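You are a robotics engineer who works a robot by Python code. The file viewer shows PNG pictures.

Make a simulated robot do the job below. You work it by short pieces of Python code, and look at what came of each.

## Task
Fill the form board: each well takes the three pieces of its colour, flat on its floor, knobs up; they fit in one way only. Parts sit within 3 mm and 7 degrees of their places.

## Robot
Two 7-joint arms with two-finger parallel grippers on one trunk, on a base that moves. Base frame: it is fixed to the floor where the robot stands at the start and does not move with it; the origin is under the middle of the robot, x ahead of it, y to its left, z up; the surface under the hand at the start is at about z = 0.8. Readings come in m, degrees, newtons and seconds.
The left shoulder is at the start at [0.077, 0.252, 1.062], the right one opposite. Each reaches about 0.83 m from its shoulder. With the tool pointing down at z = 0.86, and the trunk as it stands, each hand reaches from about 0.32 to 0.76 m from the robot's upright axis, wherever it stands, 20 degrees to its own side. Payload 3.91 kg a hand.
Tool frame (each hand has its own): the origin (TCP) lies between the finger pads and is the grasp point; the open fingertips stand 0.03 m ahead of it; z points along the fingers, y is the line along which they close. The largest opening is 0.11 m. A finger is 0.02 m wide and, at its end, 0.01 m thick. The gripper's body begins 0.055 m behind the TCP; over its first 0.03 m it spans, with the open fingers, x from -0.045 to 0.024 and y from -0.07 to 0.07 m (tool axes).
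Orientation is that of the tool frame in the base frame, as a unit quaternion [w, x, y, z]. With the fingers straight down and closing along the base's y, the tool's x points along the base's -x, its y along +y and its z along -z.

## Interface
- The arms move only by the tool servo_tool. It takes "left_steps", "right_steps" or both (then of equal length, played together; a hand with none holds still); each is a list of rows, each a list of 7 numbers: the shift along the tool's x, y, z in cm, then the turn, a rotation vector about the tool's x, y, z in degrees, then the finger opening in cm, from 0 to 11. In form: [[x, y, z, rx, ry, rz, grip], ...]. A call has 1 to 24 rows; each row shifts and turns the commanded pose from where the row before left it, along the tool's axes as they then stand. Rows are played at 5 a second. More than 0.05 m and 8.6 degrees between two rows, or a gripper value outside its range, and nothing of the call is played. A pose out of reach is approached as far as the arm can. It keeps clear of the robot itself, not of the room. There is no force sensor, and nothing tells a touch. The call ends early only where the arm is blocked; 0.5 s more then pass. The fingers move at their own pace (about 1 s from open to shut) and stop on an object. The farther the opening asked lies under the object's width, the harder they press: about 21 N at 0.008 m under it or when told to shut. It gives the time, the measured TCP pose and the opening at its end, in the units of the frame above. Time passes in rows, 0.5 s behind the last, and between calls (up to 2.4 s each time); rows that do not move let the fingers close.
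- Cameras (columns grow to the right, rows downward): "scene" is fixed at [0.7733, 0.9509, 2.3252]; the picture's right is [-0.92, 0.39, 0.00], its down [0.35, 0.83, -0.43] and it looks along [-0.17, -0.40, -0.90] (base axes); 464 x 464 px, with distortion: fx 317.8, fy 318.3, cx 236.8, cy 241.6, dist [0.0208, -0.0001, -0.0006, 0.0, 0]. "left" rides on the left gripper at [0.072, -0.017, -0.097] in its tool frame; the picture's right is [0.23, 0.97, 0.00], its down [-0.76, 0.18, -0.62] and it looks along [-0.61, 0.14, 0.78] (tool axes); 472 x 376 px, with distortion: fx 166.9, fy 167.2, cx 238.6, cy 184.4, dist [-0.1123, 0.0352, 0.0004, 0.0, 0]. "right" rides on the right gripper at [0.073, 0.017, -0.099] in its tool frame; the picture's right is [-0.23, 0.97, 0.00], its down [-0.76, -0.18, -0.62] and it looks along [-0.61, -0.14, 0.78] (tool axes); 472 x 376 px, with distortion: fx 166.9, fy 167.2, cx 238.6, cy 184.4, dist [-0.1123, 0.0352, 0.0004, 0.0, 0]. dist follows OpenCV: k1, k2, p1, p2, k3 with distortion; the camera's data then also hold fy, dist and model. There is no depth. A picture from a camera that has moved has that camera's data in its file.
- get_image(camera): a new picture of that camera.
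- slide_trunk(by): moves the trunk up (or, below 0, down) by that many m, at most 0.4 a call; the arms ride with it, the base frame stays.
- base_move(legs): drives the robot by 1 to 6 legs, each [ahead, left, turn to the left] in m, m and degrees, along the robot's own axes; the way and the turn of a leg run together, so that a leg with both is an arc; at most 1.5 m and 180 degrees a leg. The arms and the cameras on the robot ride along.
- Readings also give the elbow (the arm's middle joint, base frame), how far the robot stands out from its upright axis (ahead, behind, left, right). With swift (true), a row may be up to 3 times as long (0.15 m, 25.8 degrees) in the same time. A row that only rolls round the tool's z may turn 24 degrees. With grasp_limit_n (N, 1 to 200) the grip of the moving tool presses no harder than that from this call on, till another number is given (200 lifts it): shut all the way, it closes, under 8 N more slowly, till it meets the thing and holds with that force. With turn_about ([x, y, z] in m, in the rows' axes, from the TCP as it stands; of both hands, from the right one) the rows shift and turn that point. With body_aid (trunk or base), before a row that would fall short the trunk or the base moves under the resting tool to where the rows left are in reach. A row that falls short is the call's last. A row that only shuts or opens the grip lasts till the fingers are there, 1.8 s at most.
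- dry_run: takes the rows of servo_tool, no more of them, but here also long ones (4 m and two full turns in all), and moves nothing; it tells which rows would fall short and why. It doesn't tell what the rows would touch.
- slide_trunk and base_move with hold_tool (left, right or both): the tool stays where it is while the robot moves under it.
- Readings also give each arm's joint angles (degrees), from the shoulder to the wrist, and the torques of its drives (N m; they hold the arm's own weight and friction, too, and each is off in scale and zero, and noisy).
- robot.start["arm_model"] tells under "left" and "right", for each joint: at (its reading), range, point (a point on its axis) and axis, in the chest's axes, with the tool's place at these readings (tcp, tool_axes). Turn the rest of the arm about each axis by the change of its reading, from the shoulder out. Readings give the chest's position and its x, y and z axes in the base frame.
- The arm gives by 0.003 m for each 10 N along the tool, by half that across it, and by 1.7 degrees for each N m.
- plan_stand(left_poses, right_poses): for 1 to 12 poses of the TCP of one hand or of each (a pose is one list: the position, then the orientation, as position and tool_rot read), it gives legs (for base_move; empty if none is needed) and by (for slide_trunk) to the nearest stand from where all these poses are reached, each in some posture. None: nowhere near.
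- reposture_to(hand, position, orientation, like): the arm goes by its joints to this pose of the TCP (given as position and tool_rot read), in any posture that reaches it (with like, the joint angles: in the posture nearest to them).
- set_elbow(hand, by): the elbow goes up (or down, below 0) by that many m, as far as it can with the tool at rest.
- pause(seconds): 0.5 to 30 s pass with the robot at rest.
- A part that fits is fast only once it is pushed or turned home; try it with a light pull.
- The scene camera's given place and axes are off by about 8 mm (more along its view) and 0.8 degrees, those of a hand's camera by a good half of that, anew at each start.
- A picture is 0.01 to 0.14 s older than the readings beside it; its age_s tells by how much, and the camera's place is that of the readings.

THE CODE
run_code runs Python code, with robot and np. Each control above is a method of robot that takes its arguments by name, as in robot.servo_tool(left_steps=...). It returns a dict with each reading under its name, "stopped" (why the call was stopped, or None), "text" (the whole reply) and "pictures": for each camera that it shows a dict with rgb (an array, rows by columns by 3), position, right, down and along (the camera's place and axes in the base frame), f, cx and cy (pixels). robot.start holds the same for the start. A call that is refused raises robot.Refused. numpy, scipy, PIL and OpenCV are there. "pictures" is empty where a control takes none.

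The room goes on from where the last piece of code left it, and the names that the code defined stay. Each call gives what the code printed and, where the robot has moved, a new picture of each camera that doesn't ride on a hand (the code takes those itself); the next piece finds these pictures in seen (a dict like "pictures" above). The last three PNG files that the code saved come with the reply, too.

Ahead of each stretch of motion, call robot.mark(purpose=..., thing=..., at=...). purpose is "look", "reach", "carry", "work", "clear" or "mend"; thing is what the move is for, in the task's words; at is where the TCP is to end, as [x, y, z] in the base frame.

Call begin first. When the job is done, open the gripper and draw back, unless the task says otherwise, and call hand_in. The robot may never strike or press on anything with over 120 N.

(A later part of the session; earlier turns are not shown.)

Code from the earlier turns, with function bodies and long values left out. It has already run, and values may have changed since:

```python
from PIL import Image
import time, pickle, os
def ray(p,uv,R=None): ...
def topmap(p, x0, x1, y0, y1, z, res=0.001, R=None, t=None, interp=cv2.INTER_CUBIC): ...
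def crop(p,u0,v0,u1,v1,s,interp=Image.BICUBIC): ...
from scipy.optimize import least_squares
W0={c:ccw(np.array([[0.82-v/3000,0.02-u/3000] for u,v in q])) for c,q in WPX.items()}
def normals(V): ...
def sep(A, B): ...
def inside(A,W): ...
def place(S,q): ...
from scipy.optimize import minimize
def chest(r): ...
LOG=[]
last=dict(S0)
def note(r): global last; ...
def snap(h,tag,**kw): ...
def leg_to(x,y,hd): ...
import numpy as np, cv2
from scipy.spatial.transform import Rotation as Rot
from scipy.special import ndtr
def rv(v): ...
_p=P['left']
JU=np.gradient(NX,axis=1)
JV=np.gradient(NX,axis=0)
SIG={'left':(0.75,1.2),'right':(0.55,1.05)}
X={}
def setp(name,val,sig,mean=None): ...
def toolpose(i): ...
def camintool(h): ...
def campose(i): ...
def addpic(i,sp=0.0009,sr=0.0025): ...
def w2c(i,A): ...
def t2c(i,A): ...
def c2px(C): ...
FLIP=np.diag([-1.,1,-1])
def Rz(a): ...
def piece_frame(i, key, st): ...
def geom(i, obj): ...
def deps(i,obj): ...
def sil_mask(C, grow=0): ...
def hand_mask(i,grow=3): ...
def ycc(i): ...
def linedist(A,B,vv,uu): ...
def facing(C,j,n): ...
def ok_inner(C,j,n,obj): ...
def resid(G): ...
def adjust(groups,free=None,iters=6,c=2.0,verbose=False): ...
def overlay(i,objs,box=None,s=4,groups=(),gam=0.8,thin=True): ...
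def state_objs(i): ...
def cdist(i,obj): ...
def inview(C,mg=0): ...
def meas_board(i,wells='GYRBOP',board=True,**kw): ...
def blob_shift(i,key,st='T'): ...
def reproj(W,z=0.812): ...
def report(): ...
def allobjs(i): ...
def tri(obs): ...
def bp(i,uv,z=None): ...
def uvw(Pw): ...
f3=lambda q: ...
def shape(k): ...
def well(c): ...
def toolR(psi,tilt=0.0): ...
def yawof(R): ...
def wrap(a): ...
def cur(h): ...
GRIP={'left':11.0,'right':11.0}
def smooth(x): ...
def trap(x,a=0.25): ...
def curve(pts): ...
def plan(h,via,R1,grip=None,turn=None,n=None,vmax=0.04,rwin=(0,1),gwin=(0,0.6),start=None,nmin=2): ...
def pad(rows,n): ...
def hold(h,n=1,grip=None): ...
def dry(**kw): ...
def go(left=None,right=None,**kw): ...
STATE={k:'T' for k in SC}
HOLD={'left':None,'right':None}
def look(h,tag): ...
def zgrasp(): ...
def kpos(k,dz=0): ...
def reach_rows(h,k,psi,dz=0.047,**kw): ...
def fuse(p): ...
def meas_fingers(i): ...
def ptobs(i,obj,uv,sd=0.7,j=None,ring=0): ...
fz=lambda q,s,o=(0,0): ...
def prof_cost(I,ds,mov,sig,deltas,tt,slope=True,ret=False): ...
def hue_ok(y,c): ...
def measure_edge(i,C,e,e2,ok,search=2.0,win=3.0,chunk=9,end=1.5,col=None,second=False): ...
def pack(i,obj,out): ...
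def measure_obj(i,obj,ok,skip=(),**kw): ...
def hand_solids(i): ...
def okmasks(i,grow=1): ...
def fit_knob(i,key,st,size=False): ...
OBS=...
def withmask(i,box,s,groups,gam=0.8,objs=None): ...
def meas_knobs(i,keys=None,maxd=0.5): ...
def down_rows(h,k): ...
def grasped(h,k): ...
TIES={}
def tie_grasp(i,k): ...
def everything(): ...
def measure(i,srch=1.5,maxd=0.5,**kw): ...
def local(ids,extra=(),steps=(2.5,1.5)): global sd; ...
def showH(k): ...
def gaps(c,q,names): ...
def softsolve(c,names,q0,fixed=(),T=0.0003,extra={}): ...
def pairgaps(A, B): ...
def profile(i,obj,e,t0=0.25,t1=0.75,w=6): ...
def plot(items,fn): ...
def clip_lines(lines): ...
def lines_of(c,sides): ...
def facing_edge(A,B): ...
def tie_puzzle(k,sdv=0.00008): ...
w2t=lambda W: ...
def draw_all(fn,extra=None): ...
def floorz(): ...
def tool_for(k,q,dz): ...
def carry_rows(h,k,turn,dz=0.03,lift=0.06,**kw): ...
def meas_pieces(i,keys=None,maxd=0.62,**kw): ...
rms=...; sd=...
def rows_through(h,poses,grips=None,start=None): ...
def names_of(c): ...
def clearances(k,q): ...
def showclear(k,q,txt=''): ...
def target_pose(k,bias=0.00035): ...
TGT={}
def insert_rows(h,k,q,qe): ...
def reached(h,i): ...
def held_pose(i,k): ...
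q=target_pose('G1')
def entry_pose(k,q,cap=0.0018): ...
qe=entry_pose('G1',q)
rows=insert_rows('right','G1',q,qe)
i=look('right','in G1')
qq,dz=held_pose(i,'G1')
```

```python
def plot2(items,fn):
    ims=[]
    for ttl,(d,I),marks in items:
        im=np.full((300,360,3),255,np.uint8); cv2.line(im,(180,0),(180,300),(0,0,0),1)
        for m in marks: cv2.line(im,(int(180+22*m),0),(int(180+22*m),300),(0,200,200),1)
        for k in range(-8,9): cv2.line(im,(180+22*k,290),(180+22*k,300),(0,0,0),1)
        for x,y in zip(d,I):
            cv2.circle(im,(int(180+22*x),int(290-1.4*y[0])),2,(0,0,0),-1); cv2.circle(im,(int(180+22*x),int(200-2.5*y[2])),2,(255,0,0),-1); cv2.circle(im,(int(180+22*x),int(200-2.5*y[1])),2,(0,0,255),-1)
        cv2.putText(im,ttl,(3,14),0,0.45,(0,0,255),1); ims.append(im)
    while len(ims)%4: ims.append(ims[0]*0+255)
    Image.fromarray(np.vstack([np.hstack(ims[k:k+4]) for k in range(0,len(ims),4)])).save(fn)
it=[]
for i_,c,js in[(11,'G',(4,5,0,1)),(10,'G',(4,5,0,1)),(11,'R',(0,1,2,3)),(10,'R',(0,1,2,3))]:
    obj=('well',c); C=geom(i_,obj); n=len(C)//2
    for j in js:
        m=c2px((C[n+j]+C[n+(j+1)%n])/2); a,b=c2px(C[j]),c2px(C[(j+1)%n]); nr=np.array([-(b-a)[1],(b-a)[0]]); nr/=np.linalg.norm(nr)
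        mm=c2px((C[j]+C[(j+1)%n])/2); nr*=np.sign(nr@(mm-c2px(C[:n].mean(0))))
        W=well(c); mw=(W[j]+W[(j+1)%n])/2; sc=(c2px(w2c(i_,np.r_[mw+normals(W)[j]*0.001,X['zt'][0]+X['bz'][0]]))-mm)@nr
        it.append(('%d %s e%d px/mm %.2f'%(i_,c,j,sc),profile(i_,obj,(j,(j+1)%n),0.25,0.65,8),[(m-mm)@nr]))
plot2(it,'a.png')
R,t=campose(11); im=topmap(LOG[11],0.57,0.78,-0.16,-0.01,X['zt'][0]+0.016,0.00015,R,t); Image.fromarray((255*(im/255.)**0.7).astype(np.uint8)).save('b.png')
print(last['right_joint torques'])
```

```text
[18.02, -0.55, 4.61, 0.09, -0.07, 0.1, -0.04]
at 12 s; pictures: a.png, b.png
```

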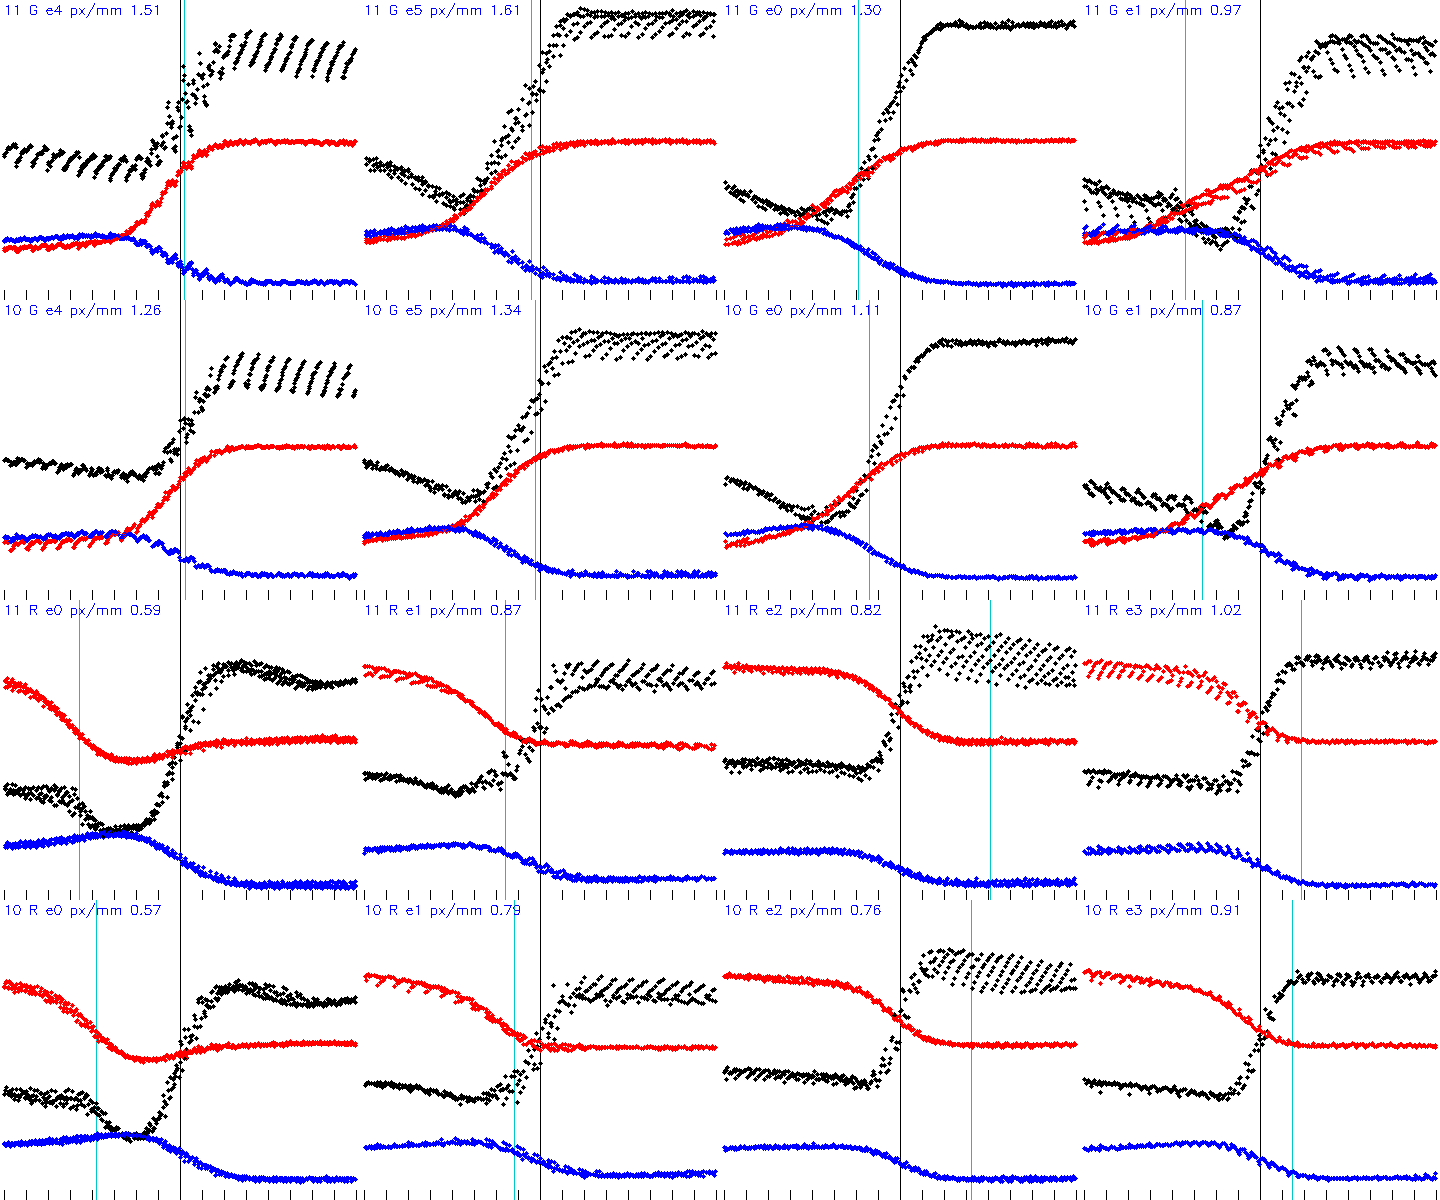

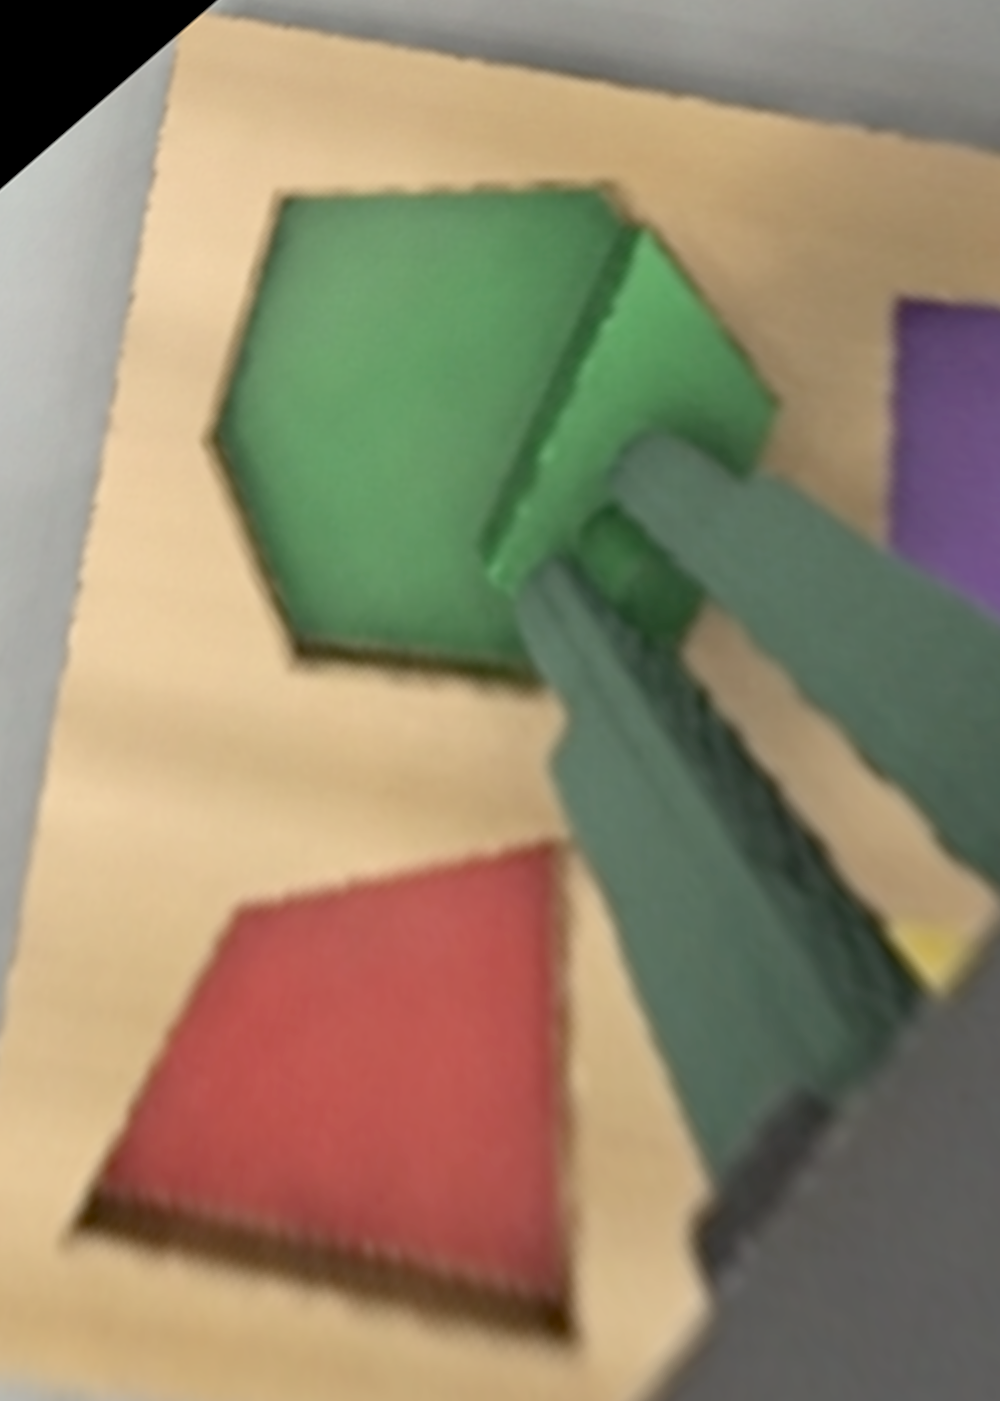

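```python
READ=[last]
def note(r):
    global last
    last=r; READ.append({k:v for k,v in r.items() if k!='pictures'}); return r
robot.mark(purpose='clear',thing='green piece',at=[0.55,-0.36,1.0])
def released(h,k,i):
    qq,dz=held_pose(i,k); setp('F'+k,qq,[0.001,0.001,0.03]); STATE[k]='F'; HOLD[h]=None
go(right=hold('right',1,2.0)); released('right','G1',11); print(last['right_joint torques'])
i=look('right','open G1'); local([i]); print((toolpose(i)[1]-toolpose(11)[1])*1000)
for j,k in((8,'G2'),(9,'G1')): print(toolpose(j)[1],LOG[j]['tcp'],zgrasp())
Image.fromarray(overlay(i,allobjs(i),(150,30,320,200),8,OBS[i])).save('a.png')
crop(LOG[i],170,50,290,180,10).save('b.png')
```

```text
right rows 1 t 12.8 pos [0.6991, -0.101, 0.8542] yaw -126.1 w 0.0198 q [121.6, -13.0, -95.0, 48.2, -87.0, 86.1, -13.5] elbow [0.4453, -0.2767, 1.0629] chest [0.1852, -0.0196, 1.0794]
["right joints allow a turn about the tool's z of: [180.0, -150.0]"]
[18.09, -0.54, 4.84, -0.3, 0.05, 0.07, -0.05]
pic 12 open G1 n 92 rms 0.95 dev [ 0.41 -1.18 -1.38] [-0.02 -0.05  0.06] sd [0.04 0.06 0.06]
[ 0.04794146 -0.07158755 -0.47387805]
[0.68696643 0.11562796 0.84237318] [0.68684694 0.11654286 0.84261029] 0.8426713362530829
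[ 0.46090958 -0.06619983  0.84228792] [ 0.46050876 -0.06616019  0.84283854] 0.8426713362530829
at 13 s; pictures: scene, a.png, b.png
```

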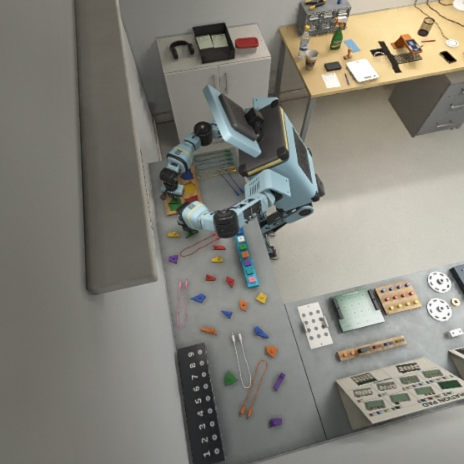

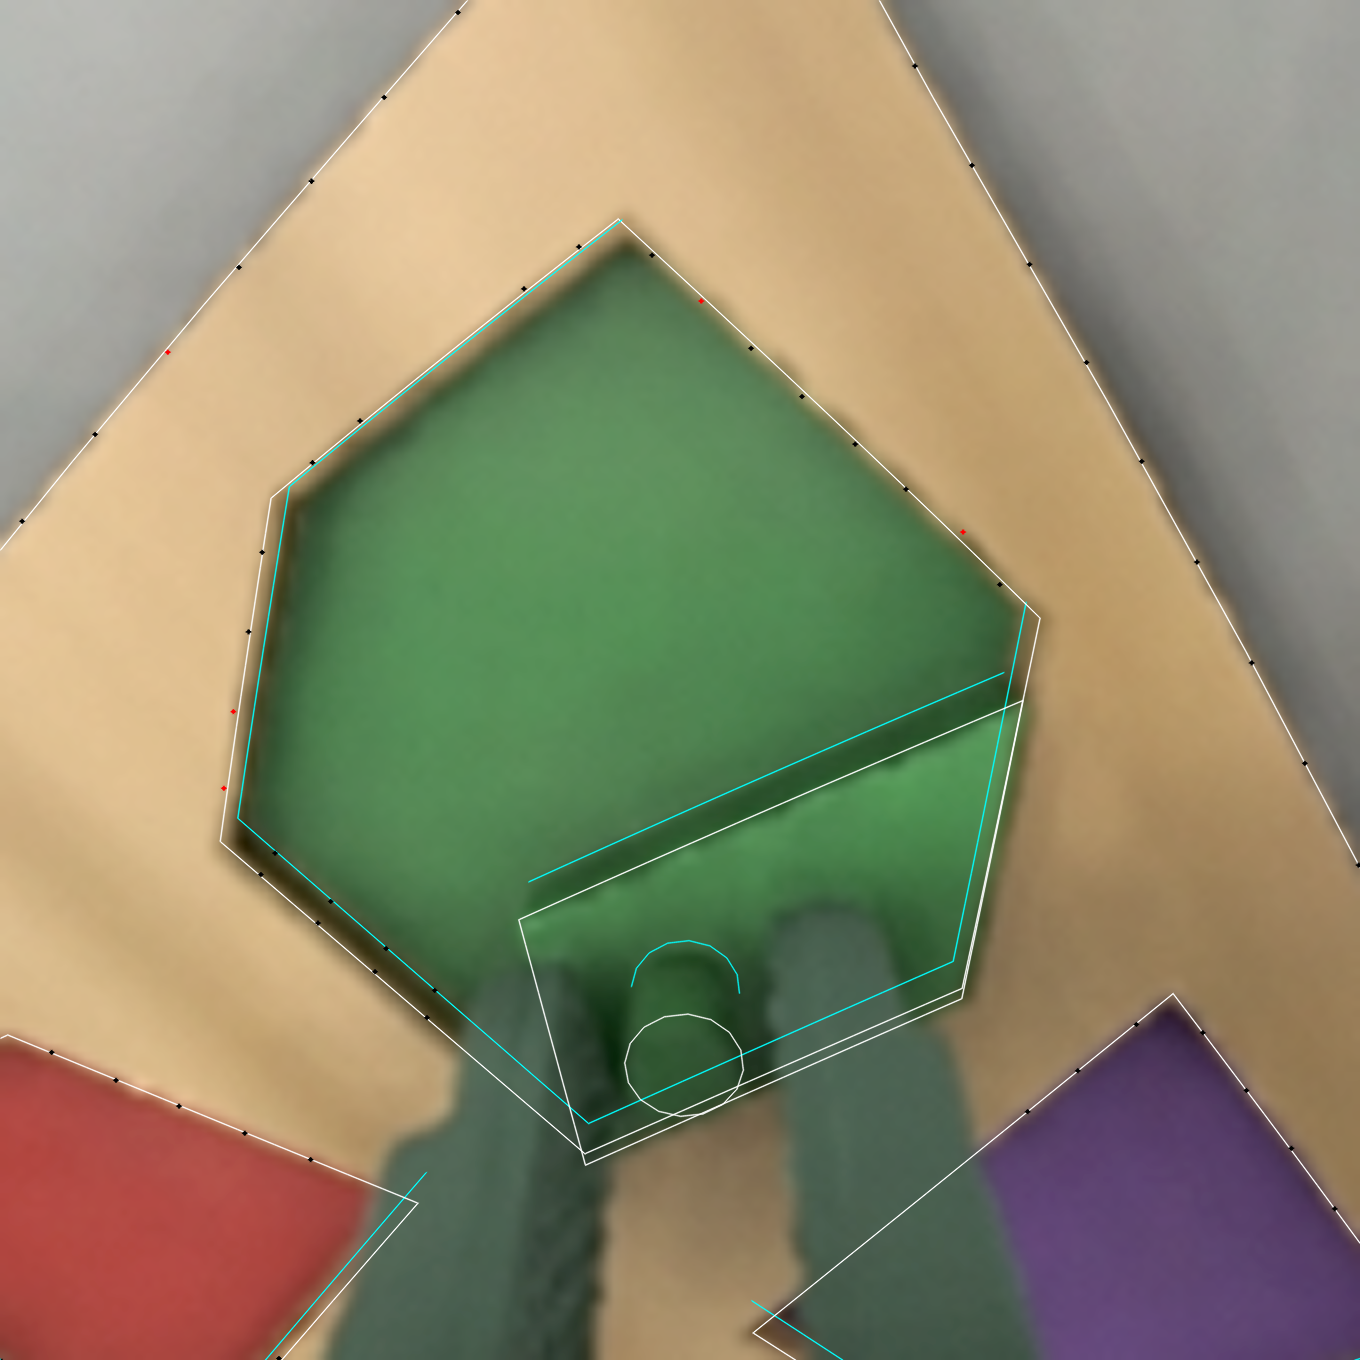

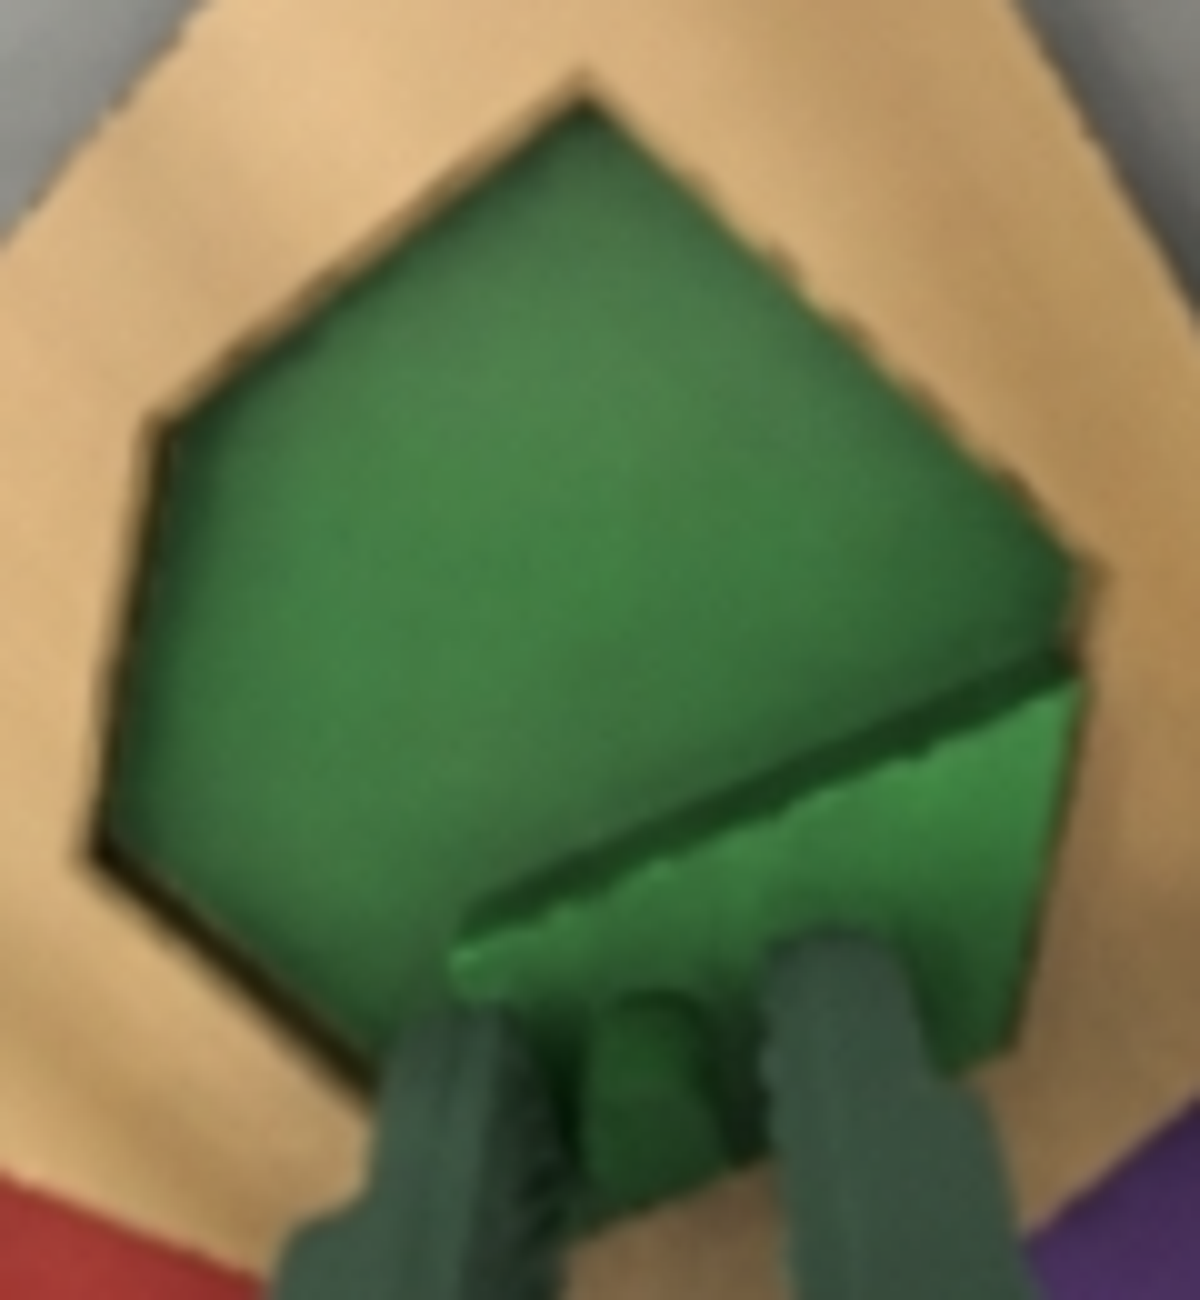

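```python
src6=r'''
_geom0=geom if '_geom0' not in globals() else _geom0
_deps0=deps if '_deps0' not in globals() else _deps0
def offset_poly(V,c):
    n=normals(V); m=np.roll(n,1,0); return V+c*(n+m)/(1+(n*m).sum(1))[:,None]
def geom(i,obj):
    if obj[0] in('rim','well'):
        V=well(obj[1]); n=len(V); z=X['zt'][0]; zi,c=X['wz']
        R=[np.c_[V,np.full(n,z+zi)],np.c_[V,np.full(n,z+X['bz'][1])]]
        if obj[0]=='rim': R.append(np.c_[offset_poly(V,c),np.full(n,z+zi+c)])
        return w2c(i,np.concatenate(R))
    return _geom0(i,obj)
def deps(i,obj):
    if obj[0] in('rim','well'): return ['he_'+LOG[i]['hand'],'pose%d'%i,'zt','bz','wz','W'+obj[1]]
    return _deps0(i,obj)
def colour_fit(I,ds,sig,deltas,tt):
    # ds: distances (outward positive) to the coloured face's boundary and to the outer ends of the wood bands
    wood=I[ds[-1]>1.3].mean(0); flo=I[ds[0]<-1.3].mean(0); wood=wood/wood[0]; flo=flo/max(flo[0],1); N=len(I); out=[]; nb=len(ds)-1
    wt=np.array([1,1.6,1.6]); y=(I*wt).T.ravel(); E=np.eye(3)
    for dl in deltas:
        Ph=[np.stack([ndtr((d-dl)/sig[0])]+[ndtr((d-dl)/sig[1])]*2) for d in ds]; cols=[]; pri=[]
        ins=1-Ph[0]; o=Ph[-1]
        for ch in range(3): cols+=[ins*E[ch][:,None],o*E[ch][:,None]]; pri+=[1e-3,1e-3]
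        cols+=[ins*np.minimum(ds[0]-dl+1,0)/4*flo[:,None],ins*tt*flo[:,None],o*tt*wood[:,None],o*np.maximum(ds[-1]-dl-1,0)/4*wood[:,None]]; pri+=[0.1,0.05,0.05,0.3]
        for b in range(nb):
            B=Ph[b]-Ph[b+1]; cols+=[B*wood[:,None],B*E[1][:,None],B*E[2][:,None]]; pri+=[0.01,1.0,1.0]
        A=np.stack([(c*wt[:,None]).ravel() for c in cols],1); b=A.T@y
        co=np.linalg.solve(A.T@A+np.diag(np.array(pri)**2),b); out.append(y@y-co@b)
    return np.array(out)
def measure_colour_edge(i,C,edges,centre,ok,search=1.5,chunk=10,end=2.0,band=None,costs=None):
    I=ycc(i); sig=SIG[LOG[i]['hand']]; out=[]
    if min(C[e[k]][2] for e in edges for k in(0,1))<0.03 or max(np.abs(C[e[k]][:2]/C[e[k]][2]).max() for e in edges for k in(0,1))>2.6: return []
    ls=[np.cross(C[e[0]],C[e[1]]) for e in edges]; sg=[-np.sign(l@centre) for l in ls]
    mid=(C[edges[0][0]]+C[edges[0][1]]); mid/=mid[2]
    order=np.argsort([-s*(l@mid)/np.hypot(l[0],l[1]) for l,s in zip(ls,sg)])
    # edges come in the order floor, inner rim, outer rim: what lies before the innermost one is hidden
    first=int(order[0]); use=list(range(first,len(edges))); e=edges[first]
    a,b=C[e[0]]/C[e[0]][2],C[e[1]]/C[e[1]][2]; q=c2px(a+(b-a)*np.linspace(0,1,60)[:,None])
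    s=np.r_[0,np.cumsum(np.linalg.norm(np.diff(q,axis=0),axis=1))]; L=s[-1]
    if L<2*end+3: return []
    n=max(1 if L<2*end+8 else 2,int(round((L-2*end)/chunk))); cl=(L-2*end)/n; f=lambda x:np.array([np.interp(x,s,q[:,0]),np.interp(x,s,q[:,1])])
    for k in range(n):
        sm=end+(k+0.5)*cl; c=f(sm); t=f(sm+1)-f(sm-1); t/=np.linalg.norm(t)
        if not(3<c[0]<468 and 3<c[1]<372): continue
        r=int(cl/2+search+12); uu,vv=np.meshgrid(np.arange(max(0,int(c[0])-r),min(472,int(c[0])+r+1)),np.arange(max(0,int(c[1])-r),min(376,int(c[1])+r+1)))
        uu=uu.ravel(); vv=vv.ravel(); tt=(uu-c[0])*t[0]+(vv-c[1])*t[1]; g=np.abs(tt)<=cl/2; uu,vv,tt=uu[g],vv[g],tt[g]
        ds=[sg[u]*linedist(C[edges[u][0]],C[edges[u][1]],vv,uu) for u in use]
        if band: ds.append(ds[0]-band)
        near=np.abs(ds[0])<1.5
        if near.sum()<5: continue
        keep=[ds[0]]
        for d in ds[1:]:
            if np.mean((keep[-1]-d)[near])>0.3: keep.append(d)
        ds=keep; nrm=np.array([-t[1],t[0]]); nrm*=np.sign(np.sum(ds[0]*((uu-c[0])*nrm[0]+(vv-c[1])*nrm[1])))
        w=3.3+max(0,search-1.5); g=(ds[0]>-w)&(ds[-1]<w-0.5); core=g&(np.abs(ds[0])<1.8)
        if core.sum()<6 or ok[vv[core],uu[core]].mean()<0.6: continue
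        g&=ok[vv,uu]
        if (ds[0][g]<-1.3).sum()<3 or (ds[-1][g]>1.3).sum()<3: continue
        Ig=I[vv[g],uu[g]].astype(float); dg=[x[g] for x in ds]; t0=tt[g&core].mean(); tg=(tt[g]-t0)/cl
        dl=np.arange(-search,search+0.01,0.5); cs=colour_fit(Ig,dg,sig,dl,tg); j=cs.argmin()
        if j==0 or j==len(dl)-1: continue
        dl=dl[j]+np.array([-0.25,0,0.25]); cs=colour_fit(Ig,dg,sig,dl,tg); cur=(cs[0]+cs[2]-2*cs[1])/0.0625
        if cur<=0: continue
        de=dl[1]-np.clip((cs[2]-cs[0])/0.5/cur,-0.4,0.4); var=max(cs[1]/(3*g.sum()),2.0); sd=np.sqrt(2*var/cur*4+0.1**2*9/max(cl,4))
        if costs is not None: costs.append(cs.min()/(3*g.sum()))
        if sd>0.8: continue
        m=f(sm+t0)+nrm*de; x=ray(_p,m[None],np.eye(3))[0]; vi,ui=int(round(m[1])),int(round(m[0])); vi=min(max(vi,0),375); ui=min(max(ui,0),471)
        out.append((e[0],e[1],x,JU[vi,ui],JV[vi,ui],sd,m,de))
    return out
def meas_rim(i,c,ok,**kw):
    obj=('rim',c); C=geom(i,obj); n=len(C)//3; out=[]; cen=C[:2*n].mean(0)
    for j in range(n):
        k=(j+1)%n; o=ok&ok_inner(C[:2*n],j,n,('well',c))
        out+=measure_colour_edge(i,C,[(n+j,n+k),(j,k),(2*n+j,2*n+k)],cen,o,**kw)
    return pack(i,obj,out)
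def meas_board(i,wells='GYRBOP',board=True,search=1.5,costs=None):
    hm,sol=okmasks(i); bad=hm.copy()
    for k,(a,b,st) in sol.items(): bad|=a|b
    out=[meas_rim(i,c,~bad,search=search,costs=costs) for c in wells if inview(geom(i,('well',c)),60)]
    if board: out.append(measure_obj(i,('board',),~bad,search=search,chunk=14))
    return [G for G in out if G]
'''
open('balib4.py','w').write(src6); exec(src6)
setp('wz',[0.0165,0.001],[0.002,0.00001]); X['bz'][1]=0.0115
def tie_floor(i,k): TIES['floor'+k]=dict(fn=lambda:np.array([held_pose(i,k)[1]/0.00025]),deps=['pose%d'%i,'H'+k,'zt','bz'])
tie_floor(11,'G1')
for s in(2.5,1.5,1.5):
    for j in list(OBS): measure(j,s,0.62 if j<4 else 0.5)
    sd,rms=adjust(everything(),iters=3); print(rms,X['gap']*1000,X['wz']*1000,X['bz']*1000)
report(); showH('G1'); print(held_pose(11,'G1'))
for c in(0.0001,0.0004,0.0007,0.001,0.0013,0.0016):
    X['wz'][1]=c; cs=[]
    for j in(10,11,12): meas_board(j,'GRP',False,costs=cs)
    print(c,len(cs),np.mean(cs).round(3),np.median(cs).round(3))
X['wz'][1]=0.001
Image.fromarray(overlay(11,allobjs(11),(150,30,320,200),8,OBS[11])).save('a.png')
```

```text
0.6662217496048709 [0.57505739 0.20413992] [17.27837514  1.00011514] [17.20137352 10.9261585 ]
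0.6070716317036103 [0.59363525 0.40491034] [17.12939409  1.00010592] [17.08892932 10.05823511]
0.6120535914463604 [0.53384999 0.4049243 ] [17.08891956  1.00009406] [17.08629848  9.62054545]
left [10.2   0.93 -8.08] [-0.16 -0.04 -0.21] [0.18 0.16 0.21 0.04 0.06 0.05]
right [-4.02  0.44  0.73] [-0.34  0.   -0.26] [0.18 0.15 0.21 0.04 0.06 0.05]
zt [800.12] [0.35]
bz [17.09  9.62] [0.09 0.13]
pg [ 9.75  5.8  15.98] [0.07 0.1  0.1 ]
fg [9.62 0.72] [0.09 0.06]
HG1 [ 1.01  0.24 43.9 ] [5.04 0.05 0.08] sd [0.27 0.24 0.37] [0.24 0.19 0.2 ]
(array([ 0.70116968, -0.10082791, -2.11105239]), np.float64(0.00036448610048378516))
0.0001 128 11.403 11.009
0.0004 127 11.457 11.04
0.0007 126 10.665 10.046
0.001 128 9.139 8.347
0.0013 127 8.089 7.214
0.0016 122 10.075 9.527
at 13 s; pictures: a.png
```

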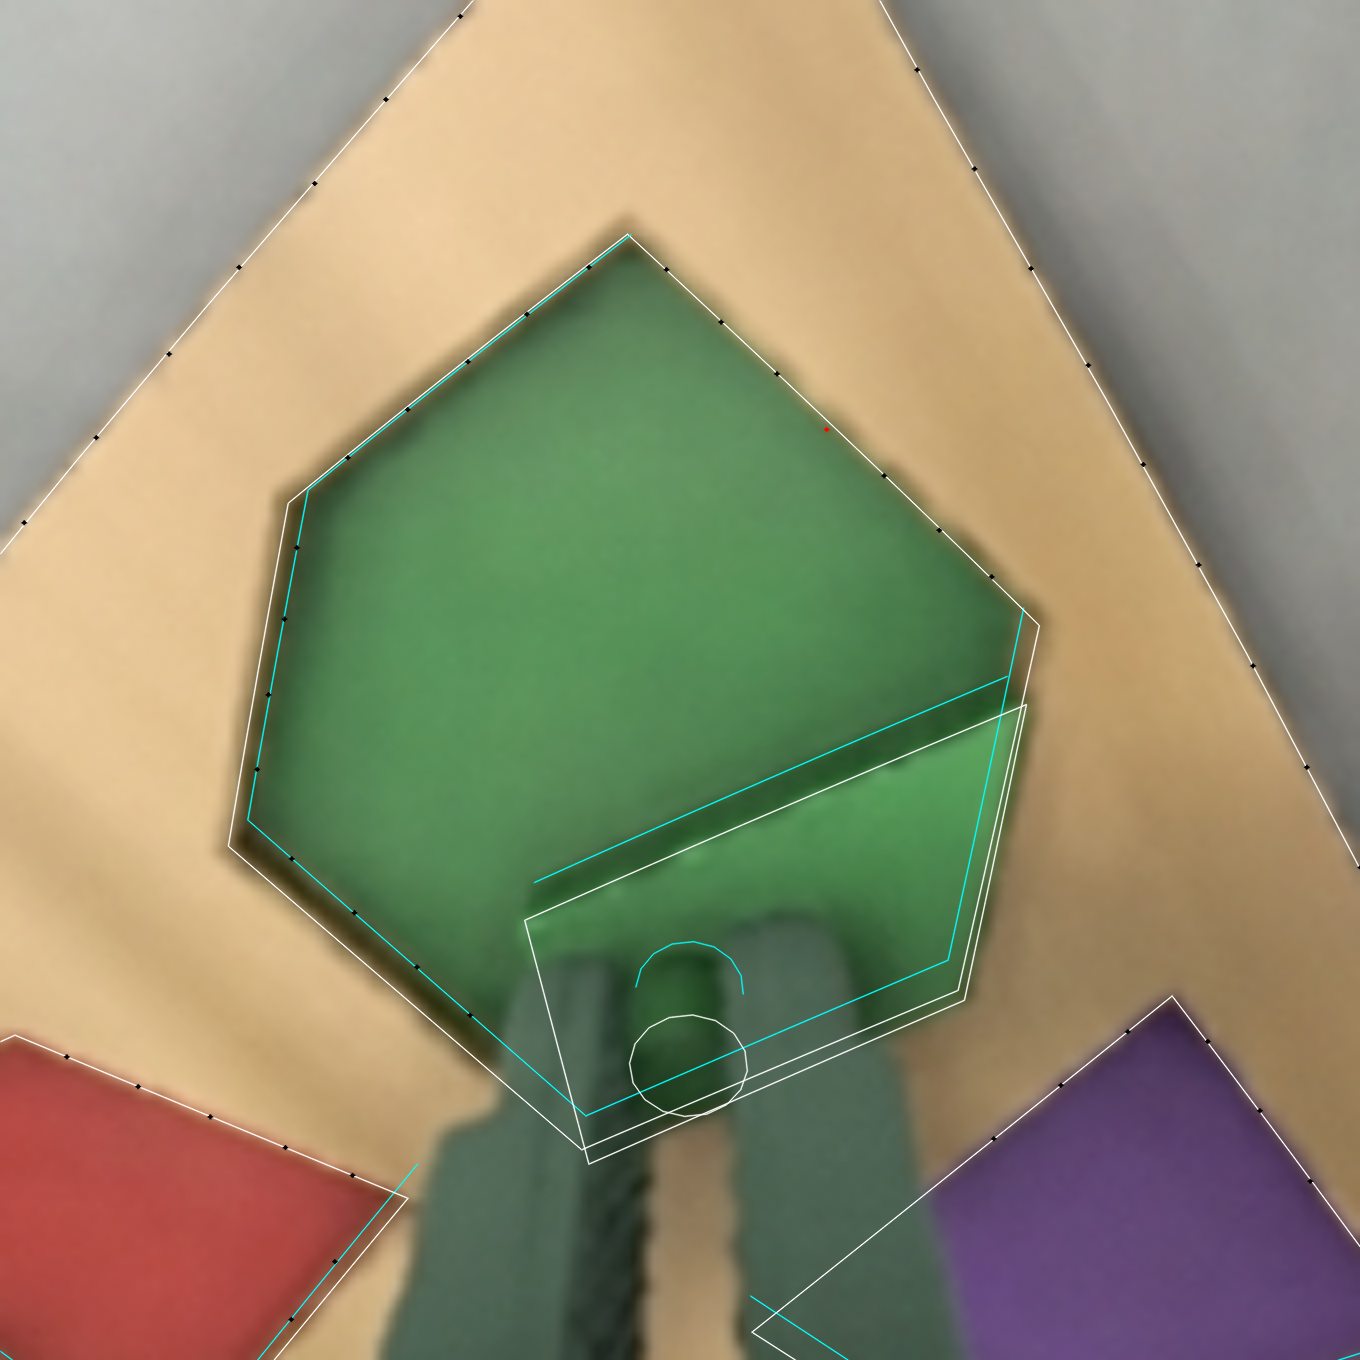

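```python
def regshift(a,b,mask):
    A=ycc(a).astype(float); B=ycc(b).astype(float); vv,uu=np.nonzero(mask)
    from scipy.ndimage import map_coordinates
    def f(x):
        out=[]
        for ch in range(3):
            s=map_coordinates(B[...,ch],[vv+x[1],uu+x[0]],order=3); M=np.c_[s,np.ones(len(s)),uu-uu.mean(),vv-vv.mean()]
            out.append(M@np.linalg.lstsq(M,A[vv,uu,ch],rcond=None)[0]-A[vv,uu,ch])
        return np.concatenate(out)
    s=least_squares(f,[0.01,0.01],diff_step=None,x_scale=1,jac=lambda x:np.stack([(f(x+0.05*e)-f(x-0.05*e))/0.1 for e in np.eye(2)],1)); return s.x.round(3),np.sqrt(np.mean(s.fun**2)).round(2)
m=np.zeros((376,472),np.uint8); cv2.fillPoly(m,[np.array([(214,141),(272,115),(273,122),(216,147)])],1)
m2=np.zeros((376,472),np.uint8); cv2.fillPoly(m2,[np.array([(274,120),(281,120),(274,156),(266,155)])],1)
print('piece 11->12',regshift(11,12,(m|m2)>0))
m3=np.zeros((376,472),np.uint8); m3[125:150,172:205]=1; print('well corner',regshift(11,12,m3>0))
m3=np.zeros((376,472),np.uint8); m3[148:172,280:320]=1; print('purple corner',regshift(11,12,m3>0))
print('piece 9->11',regshift(9,11,cv2.erode(m,np.ones((1,1)))>0), '10->11',regshift(10,11,m2>0))
for j in OBS: print(j,LOG[j]['tag'],LOG[j]['tcp'].round(4),(X['pose%d'%j][:3]*1000).round(1),np.degrees(X['pose%d'%j][3:]).round(2),LOG[j]['chest'][0])
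```

```text
piece 11->12 (array([-0.111,  0.03 ]), np.float64(2.34))
well corner (array([-0.282,  0.196]), np.float64(1.98))
purple corner (array([0.018, 0.21 ]), np.float64(1.65))
piece 9->11 (array([ 1.735, -0.72 ]), np.float64(5.95)) 10->11 (array([0.183, 0.436]), np.float64(6.64))
0 start [0.3759 0.3701 1.0825] [0.2 0.6 0.9] [-0.07  0.04  0.02] [ 6.0000e-02 -2.0000e-04  1.0722e+00]
1 start [ 0.4303 -0.0354  1.1072] [0.6 0.  0.2] [-0.01 -0.04  0.04] [ 6.0000e-02 -2.0000e-04  1.0722e+00]
2 stand [0.6128 0.2138 1.0817] [0.7 0.7 0.7] [-0.08  0.01  0.07] [ 0.1869 -0.0204  1.0726]
3 stand [ 0.5203 -0.1839  1.1071] [ 0.9 -0.2  0.2] [-0.14 -0.05 -0.01] [ 0.1869 -0.0204  1.0726]
4 hover G2 [0.6882 0.1137 0.8864] [ 0.2 -0.5 -0.4] [ 0.02 -0.01  0.05] [ 0.1856 -0.0205  1.0741]
5 hover G1 [ 0.4603 -0.0654  0.8855] [ 1.1 -0.4 -0.7] [0.   0.07 0.  ] [ 0.1856 -0.0205  1.0741]
8 grasp G2 [0.6868 0.1165 0.8426] [-0.  -0.7 -0.1] [-0.02 -0.04  0.05] [ 0.1856 -0.0205  1.0744]
9 grasp G1 [ 0.4605 -0.0662  0.8428] [ 0.1 -0.   1.1] [-0.03 -0.    0.  ] [ 0.1856 -0.0205  1.0744]
10 over G1 [ 0.7024 -0.1012  0.8809] [ 0.5 -0.9  0. ] [-0.02 -0.25  0.06] [ 0.1859 -0.0206  1.0782]
11 in G1 [ 0.6999 -0.1008  0.8552] [ 0.3 -0.7 -1.2] [ 0.02 -0.14  0.13] [ 0.1852 -0.0195  1.0794]
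12 open G1 [ 0.6999 -0.1006  0.8549] [ 0.3 -1.  -1.4] [ 0.01 -0.09  0.05] [ 0.1852 -0.0196  1.0794]
at 13 s; pictures: none, as the robot has not moved
```

```python
setp('bias',np.zeros(14),0.25)
BK=['rim near','rim far','piece top sil','piece bottom','piece top/side','board top','board bottom']
def annotate(G):
    if 'a' not in G or 'kind' in G or G['obj'][0]=='finger': return
    C=geom(G['i'],G['obj']); k=G['obj'][0]; n=len(C)//(3 if k=='rim' else 2); l=np.cross(C[G['a']],C[G['b']]); kind=[]; sg=[]
    for a,ll in zip(G['a'],l):
        ring=a//n; sg.append(-np.sign(ll@C[ring*n:ring*n+n].mean(0)))
        kind.append((1 if ring==1 else 0) if k=='rim' else (6 if ring else 5) if k=='board' else 3 if ring else 4 if facing(C,a,n) else 2)
    G['kind']=np.array(kind)+(7 if LOG[G['i']]['hand']=='right' else 0); G['sg']=np.array(sg); G['deps']=deps(G['i'],G['obj'])+['bias']
def resid(G):
    if 'fn' in G: return G['fn']()
    C=geom(G['i'],G['obj'])
    if 'pt' in G: return (c2px(C.mean(0))-G['pt'])/G['sd']
    l=np.cross(C[G['a']],C[G['b']]); d=(l*G['x']).sum(1)/np.hypot((l*G['ju']).sum(1),(l*G['jv']).sum(1))
    if 'kind' in G: d=d-G['sg']*X['bias'][G['kind']]
    return d/G['sd']
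TIES['biasLR']=dict(fn=lambda:(X['bias'][:7]-X['bias'][7:])/0.08,deps=['bias'],hard=True)
def measure(i,srch=1.5,maxd=0.5,**kw):
    OBS[i]=meas_board(i,search=srch,**kw)+meas_pieces(i,search=srch,maxd=maxd)
    for G in OBS[i]: annotate(G)
def tie_move(a,b,trel,s=0.0005):
    def fn():
        Ra,ta=toolpose(a); Rb,tb=toolpose(b); return ((tb-ta)@Ra-trel)/s
    TIES['move%d'%b]=dict(fn=fn,deps=['pose%d'%a,'pose%d'%b])
tie_move(4,8,np.array([-0.9,2.2,-44.1])/1000@toolpose(4)[0]); tie_move(5,9,np.array([-0.4,-1.0,-43.2])/1000@toolpose(5)[0])
TIES['floorG1']['hard']=True; TIES['graspG1']['hard']=True; TIES['graspG2']['hard']=True
X['wz'][:]=[0.017,0.001]; X['bz'][1]=0.0118
for s in(1.5,1.5,1.5):
    for j in list(OBS): measure(j,s,0.62 if j<4 else 0.5)
    sd,rms=adjust(everything(),iters=3); print(rms,X['gap']*1000,X['wz']*1000,X['bz']*1000)
report(); showH('G1'); showH('G2'); print(held_pose(11,'G1')); print(dict(zip(BK,X['bias'].reshape(2,7).T.round(2).tolist())),sd['bias'].round(2))
for j in OBS: print(j,LOG[j]['tag'],(X['pose%d'%j][:3]*1000).round(1),np.degrees(X['pose%d'%j][3:]).round(2))
```

```text
0.605830511236946 [0.81443753 0.43839584] [17.18967419  1.00011571] [17.20648083 10.74425114]
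0.5988350414869362 [0.69745278 0.40961581] [17.06430133  1.00009711] [17.17838696 10.02805698]
0.6173801191352493 [0.71823868 0.56240126] [17.15746512  1.00009572] [17.22939079  9.66244764]
left [10.29  0.97 -8.03] [-0.15 -0.08 -0.19] [0.18 0.16 0.21 0.04 0.06 0.05]
right [-3.94  0.52  0.8 ] [-0.32 -0.04 -0.23] [0.18 0.15 0.21 0.05 0.07 0.05]
zt [800.11] [0.37]
bz [17.23  9.66] [0.16 0.21]
pg [ 9.8   5.8  15.98] [0.2 0.1 0.1]
fg [9.6  0.72] [0.09 0.06]
HG1 [ 1.08  0.2  43.66] [5.05 0.05 0.05] sd [0.28 0.24 0.35] [0.25 0.19 0.2 ]
HG2 [-0.14 -0.31 42.55] [-45.5    0.13  -0.07] sd [0.38 0.34 0.33] [0.43 0.16 0.19]
(array([ 0.70106503, -0.10075029, -2.11080492]), np.float64(0.00036222282667042194))
{'rim near': [-0.1, -0.07], 'rim far': [0.06, -0.08], 'piece top sil': [0.05, 0.05], 'piece bottom': [0.0, 0.01], 'piece top/side': [0.02, 0.0], 'board top': [0.12, 0.16], 'board bottom': [0.08, 0.07]} [0.05 0.06 0.06 0.08 0.05 0.05 0.07 0.05 0.05 0.06 0.09 0.06 0.05 0.07]
0 start [0.1 0.7 0.8] [-0.07  0.02  0.03]
1 start [0.5 0.2 0.2] [ 0.01 -0.05  0.05]
2 stand [0.8 0.7 0.8] [-0.07  0.01  0.08]
3 stand [0.9 0.  0.2] [-0.14 -0.03 -0.  ]
4 hover G2 [ 0.2 -0.7 -0.3] [ 0.02 -0.01  0.02]
5 hover G1 [ 1.1 -0.4 -0.4] [ 0.04  0.08 -0.03]
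8 grasp G2 [ 0.1 -0.9  0. ] [-0.04  0.    0.04]
9 grasp G1 [ 0.3 -0.4  0.8] [-0.03  0.01  0.  ]
10 over G1 [ 0.5 -0.9 -0.2] [-0.03 -0.19  0.07]
11 in G1 [ 0.2 -0.8 -1.5] [ 0.03 -0.1   0.14]
12 open G1 [ 0.3 -1.  -1.6] [-0.   -0.04  0.06]
at 13 s; pictures: none, as the robot has not moved
```

```python
s_=open('balib4.py').read()
s_=s_.replace('''    for dl in deltas:
        Ph=[np.stack([ndtr((d-dl)/sig[0])]+[ndtr((d-dl)/sig[1])]*2) for d in ds]; cols=[]; pri=[]''','''    for dl,d2 in deltas:
        Ph=[np.stack([ndtr((d-e)/sig[0])]+[ndtr((d-e)/sig[1])]*2) for d,e in zip(ds,[dl,d2,d2])]; cols=[]; pri=[]''').replace('o*np.maximum(ds[-1]-dl-1,0)','o*np.maximum(ds[-1]-(d2 if nb else dl)-1,0)')
a=s_.index("        dl=np.arange(-search,search+0.01,0.5); cs=colour_fit"); b=s_.index("        if sd>0.8: continue\n        m=f(sm+t0)")
s_=s_[:a]+'''        dl=np.arange(-search,search+0.01,0.5); cs=colour_fit(Ig,dg,sig,np.c_[dl,dl],tg); j=cs.argmin()
        if j==0 or j==len(dl)-1: continue
        x=np.array([dl[j]]*2); good=True
        for it in range(2 if len(dg)==1 else 3):
            cs=colour_fit(Ig,dg,sig,x+STEN*0.25,tg); var=max(cs.min()/(3*g.sum()),2.0); pw=4*var/0.6**2
            cs=cs+pw*((x+STEN*0.25)@[1,-1])**2
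            gr=np.array([cs[1]-cs[2],cs[3]-cs[4]])/0.5; h11=(cs[1]+cs[2]-2*cs[0])/0.0625; h22=(cs[3]+cs[4]-2*cs[0])/0.0625
            h12=((cs[5]+cs[6]-2*cs[0])/0.0625-h11-h22)/2; Hs=np.array([[h11,h12],[h12,h22]]); good=np.linalg.eigvalsh(Hs)[0]>0
            x=x-(np.clip(np.linalg.solve(Hs,gr),-0.5,0.5) if good else 0.25*np.sign(gr))
        if not good or abs(x[0])>search+0.3: continue
        de=x[0]; sd=np.sqrt(2*var*np.linalg.inv(Hs)[0,0]*4+0.1**2*9/max(cl,4))
        if costs is not None: costs.append((len(dg),np.mean((dg[0]-dg[-1])),x[1]-x[0],var))
'''+s_[b:]
s_='STEN=np.array([[0,0],[1,0],[-1,0],[0,1],[0,-1],[1,1],[-1,-1.]])\n'+s_
open('balib4.py','w').write(s_); exec(s_)
X['wz'][:]=[0.017,0.001]; X['bz'][1]=0.0118; t0=time.time()
for s in(1.5,1.5,1.5):
    for j in list(OBS): measure(j,s,0.62 if j<4 else 0.5)
    sd,rms=adjust(everything(),iters=3); print(rms,X['gap']*1000,X['wz']*1000,X['bz']*1000,time.time()-t0)
report(); showH('G1'); showH('G2'); print(held_pose(11,'G1')); print(dict(zip(BK,X['bias'].reshape(2,7).T.round(2).tolist())),sd['bias'].round(2))
for j in OBS: print(j,LOG[j]['tag'],(X['pose%d'%j][:3]*1000).round(1),np.degrees(X['pose%d'%j][3:]).round(2))
cs=[]; meas_board(11,'GRP',False,costs=cs); print(np.round(cs,2))
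Image.fromarray(overlay(11,allobjs(11),(100,30,340,220),6,OBS[11])).save('a.png')
```

```text
0.5959370738173528 [0.8345634  0.35259426] [17.00965554  1.0000941 ] [17.09370002 10.52446589] 8.799910068511963
0.6004274659389045 [0.83481527 0.32762415] [16.96845391  1.00007653] [17.05539662 10.51285424] 17.87148141860962
0.5908337443079783 [0.81193014 0.32344065] [17.01313106  1.0000814 ] [17.04935401 10.56677151] 26.927594900131226
left [10.27  0.98 -8.03] [-0.15 -0.07 -0.19] [0.18 0.16 0.21 0.04 0.06 0.05]
right [-3.99  0.53  0.81] [-0.32 -0.02 -0.23] [0.19 0.15 0.21 0.05 0.07 0.05]
zt [800.25] [0.37]
bz [17.05 10.57] [0.15 0.21]
pg [ 9.79  5.8  15.98] [0.19 0.1  0.1 ]
fg [9.61 0.71] [0.09 0.06]
HG1 [ 1.45  0.08 42.71] [5.03 0.06 0.05] sd [0.28 0.24 0.36] [0.24 0.19 0.2 ]
HG2 [-0.13 -0.37 42.51] [-45.57   0.13  -0.08] sd [0.38 0.34 0.33] [0.4  0.16 0.18]
(array([ 0.70116991, -0.10041701, -2.11084662]), np.float64(0.00021818919153393512))
{'rim near': [-0.08, -0.06], 'rim far': [-0.09, -0.17], 'piece top sil': [0.05, 0.05], 'piece bottom': [-0.01, -0.01], 'piece top/side': [0.01, -0.01], 'board top': [0.12, 0.18], 'board bottom': [0.15, 0.14]} [0.06 0.06 0.06 0.08 0.05 0.05 0.07 0.05 0.06 0.06 0.09 0.06 0.05 0.07]
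0 start [0.1 0.6 0.8] [-0.07  0.02  0.04]
1 start [0.6 0.1 0.3] [ 0.02 -0.04  0.05]
2 stand [0.7 0.7 0.8] [-0.08  0.01  0.09]
3 stand [0.8 0.2 0.4] [-0.16 -0.04 -0.01]
4 hover G2 [ 0.  -0.6 -0.2] [ 0.02 -0.    0.01]
5 hover G1 [ 1.1 -0.4 -0.4] [ 0.04  0.08 -0.03]
8 grasp G2 [-0.  -0.9  0.1] [-0.04  0.01  0.04]
9 grasp G1 [ 0.5 -0.4  0. ] [-0.02  0.    0.  ]
10 over G1 [ 0.5 -1.  -0.2] [-0.   -0.19  0.08]
11 in G1 [ 0.2 -0.8 -1.5] [ 0.04 -0.1   0.15]
12 open G1 [ 0.2 -1.  -1.6] [ 0.   -0.05  0.07]
[[ 3.000e+00  3.510e+00  4.200e-01  5.370e+00]
 [ 3.000e+00  3.400e+00  4.700e-01  3.820e+00]
 [ 3.000e+00  3.290e+00  6.400e-01  3.250e+00]
 [ 3.000e+00  3.190e+00  3.700e-01  1.100e+01]
 [ 3.000e+00  5.100e+00 -5.900e-01  1.347e+01]
 [ 3.000e+00  4.980e+00 -3.700e-01  1.091e+01]
 [ 3.000e+00  4.860e+00 -3.900e-01  1.603e+01]
 [ 3.000e+00  4.760e+00  1.000e-02  7.410e+00]
 [ 2.000e+00  1.400e+00  5.300e-01  7.510e+00]
 [ 2.000e+00  1.430e+00  3.600e-01  2.009e+01]
 [ 2.000e+00  1.460e+00  1.700e-01  1.768e+01]
 [ 2.000e+00  1.490e+00 -3.800e-01  1.364e+01]
 [ 2.000e+00  1.520e+00  1.700e-01  7.540e+00]
 [ 2.000e+00  1.550e+00  1.200e-01  5.960e+00]
 [ 2.000e+00  1.580e+00  2.000e-01  8.920e+00]
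 [ 2.000e+00  2.040e+00  1.100e-01  8.790e+00]
 [ 2.000e+00  2.000e+00  3.400e-01  7.220e+00]
 [ 2.000e+00  1.960e+00  2.800e-01  7.230e+00]
 [ 2.000e+00  1.930e+00  3.300e-01  4.350e+00]
 [ 2.000e+00  1.890e+00  1.800e-01  4.910e+00]
 [ 3.000e+00  6.250e+00 -6.500e-01  5.050e+00]
 [ 3.000e+00  6.100e+00 -7.000e-01  6.400e+00]
 [ 3.000e+00  5.930e+00 -6.700e-01  5.090e+00]
 [ 3.000e+00  5.770e+00 -4.500e-01  7.940e+00]
 [ 3.000e+00  5.600e+00 -3.600e-01  5.980e+00]
 [ 3.000e+00  5.450e+00 -7.300e-01  5.860e+00]
 [ 3.000e+00  2.380e+00  4.000e-02  1.230e+01]
 [ 3.000e+00  2.480e+00  5.000e-01  1.007e+01]
 [ 3.000e+00  2.680e+00  1.200e-01  9.290e+00]
 [ 1.000e+00  0.000e+00 -0.000e+00  5.220e+00]
 [ 1.000e+00  0.000e+00 -0.000e+00  3.820e+00]
 [ 1.000e+00  0.000e+00 -0.000e+00  4.130e+00]
 [ 1.000e+00  0.000e+00 -0.000e+00  7.940e+00]
 [ 1.000e+00  0.000e+00  0.000e+00  6.980e+00]
 [ 2.000e+00  7.500e-01  3.500e-01  5.720e+00]
 [ 2.000e+00  7.300e-01  3.400e-01  4.350e+00]
 [ 2.000e+00  7.100e-01  2.300e-01  9.500e+00]
 [ 2.000e+00  7.000e-01  3.800e-01  1.216e+01]
 [ 2.000e+00  9.300e-01  2.000e-02  9.680e+00]
 [ 2.000e+00  9.800e-01 -3.600e-01  7.330e+00]
 [ 2.000e+00  1.020e+00  1.100e-01  3.590e+00]
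 [ 2.000e+00  1.060e+00 -1.000e-02  4.040e+00]]
at 13 s; pictures: a.png
```

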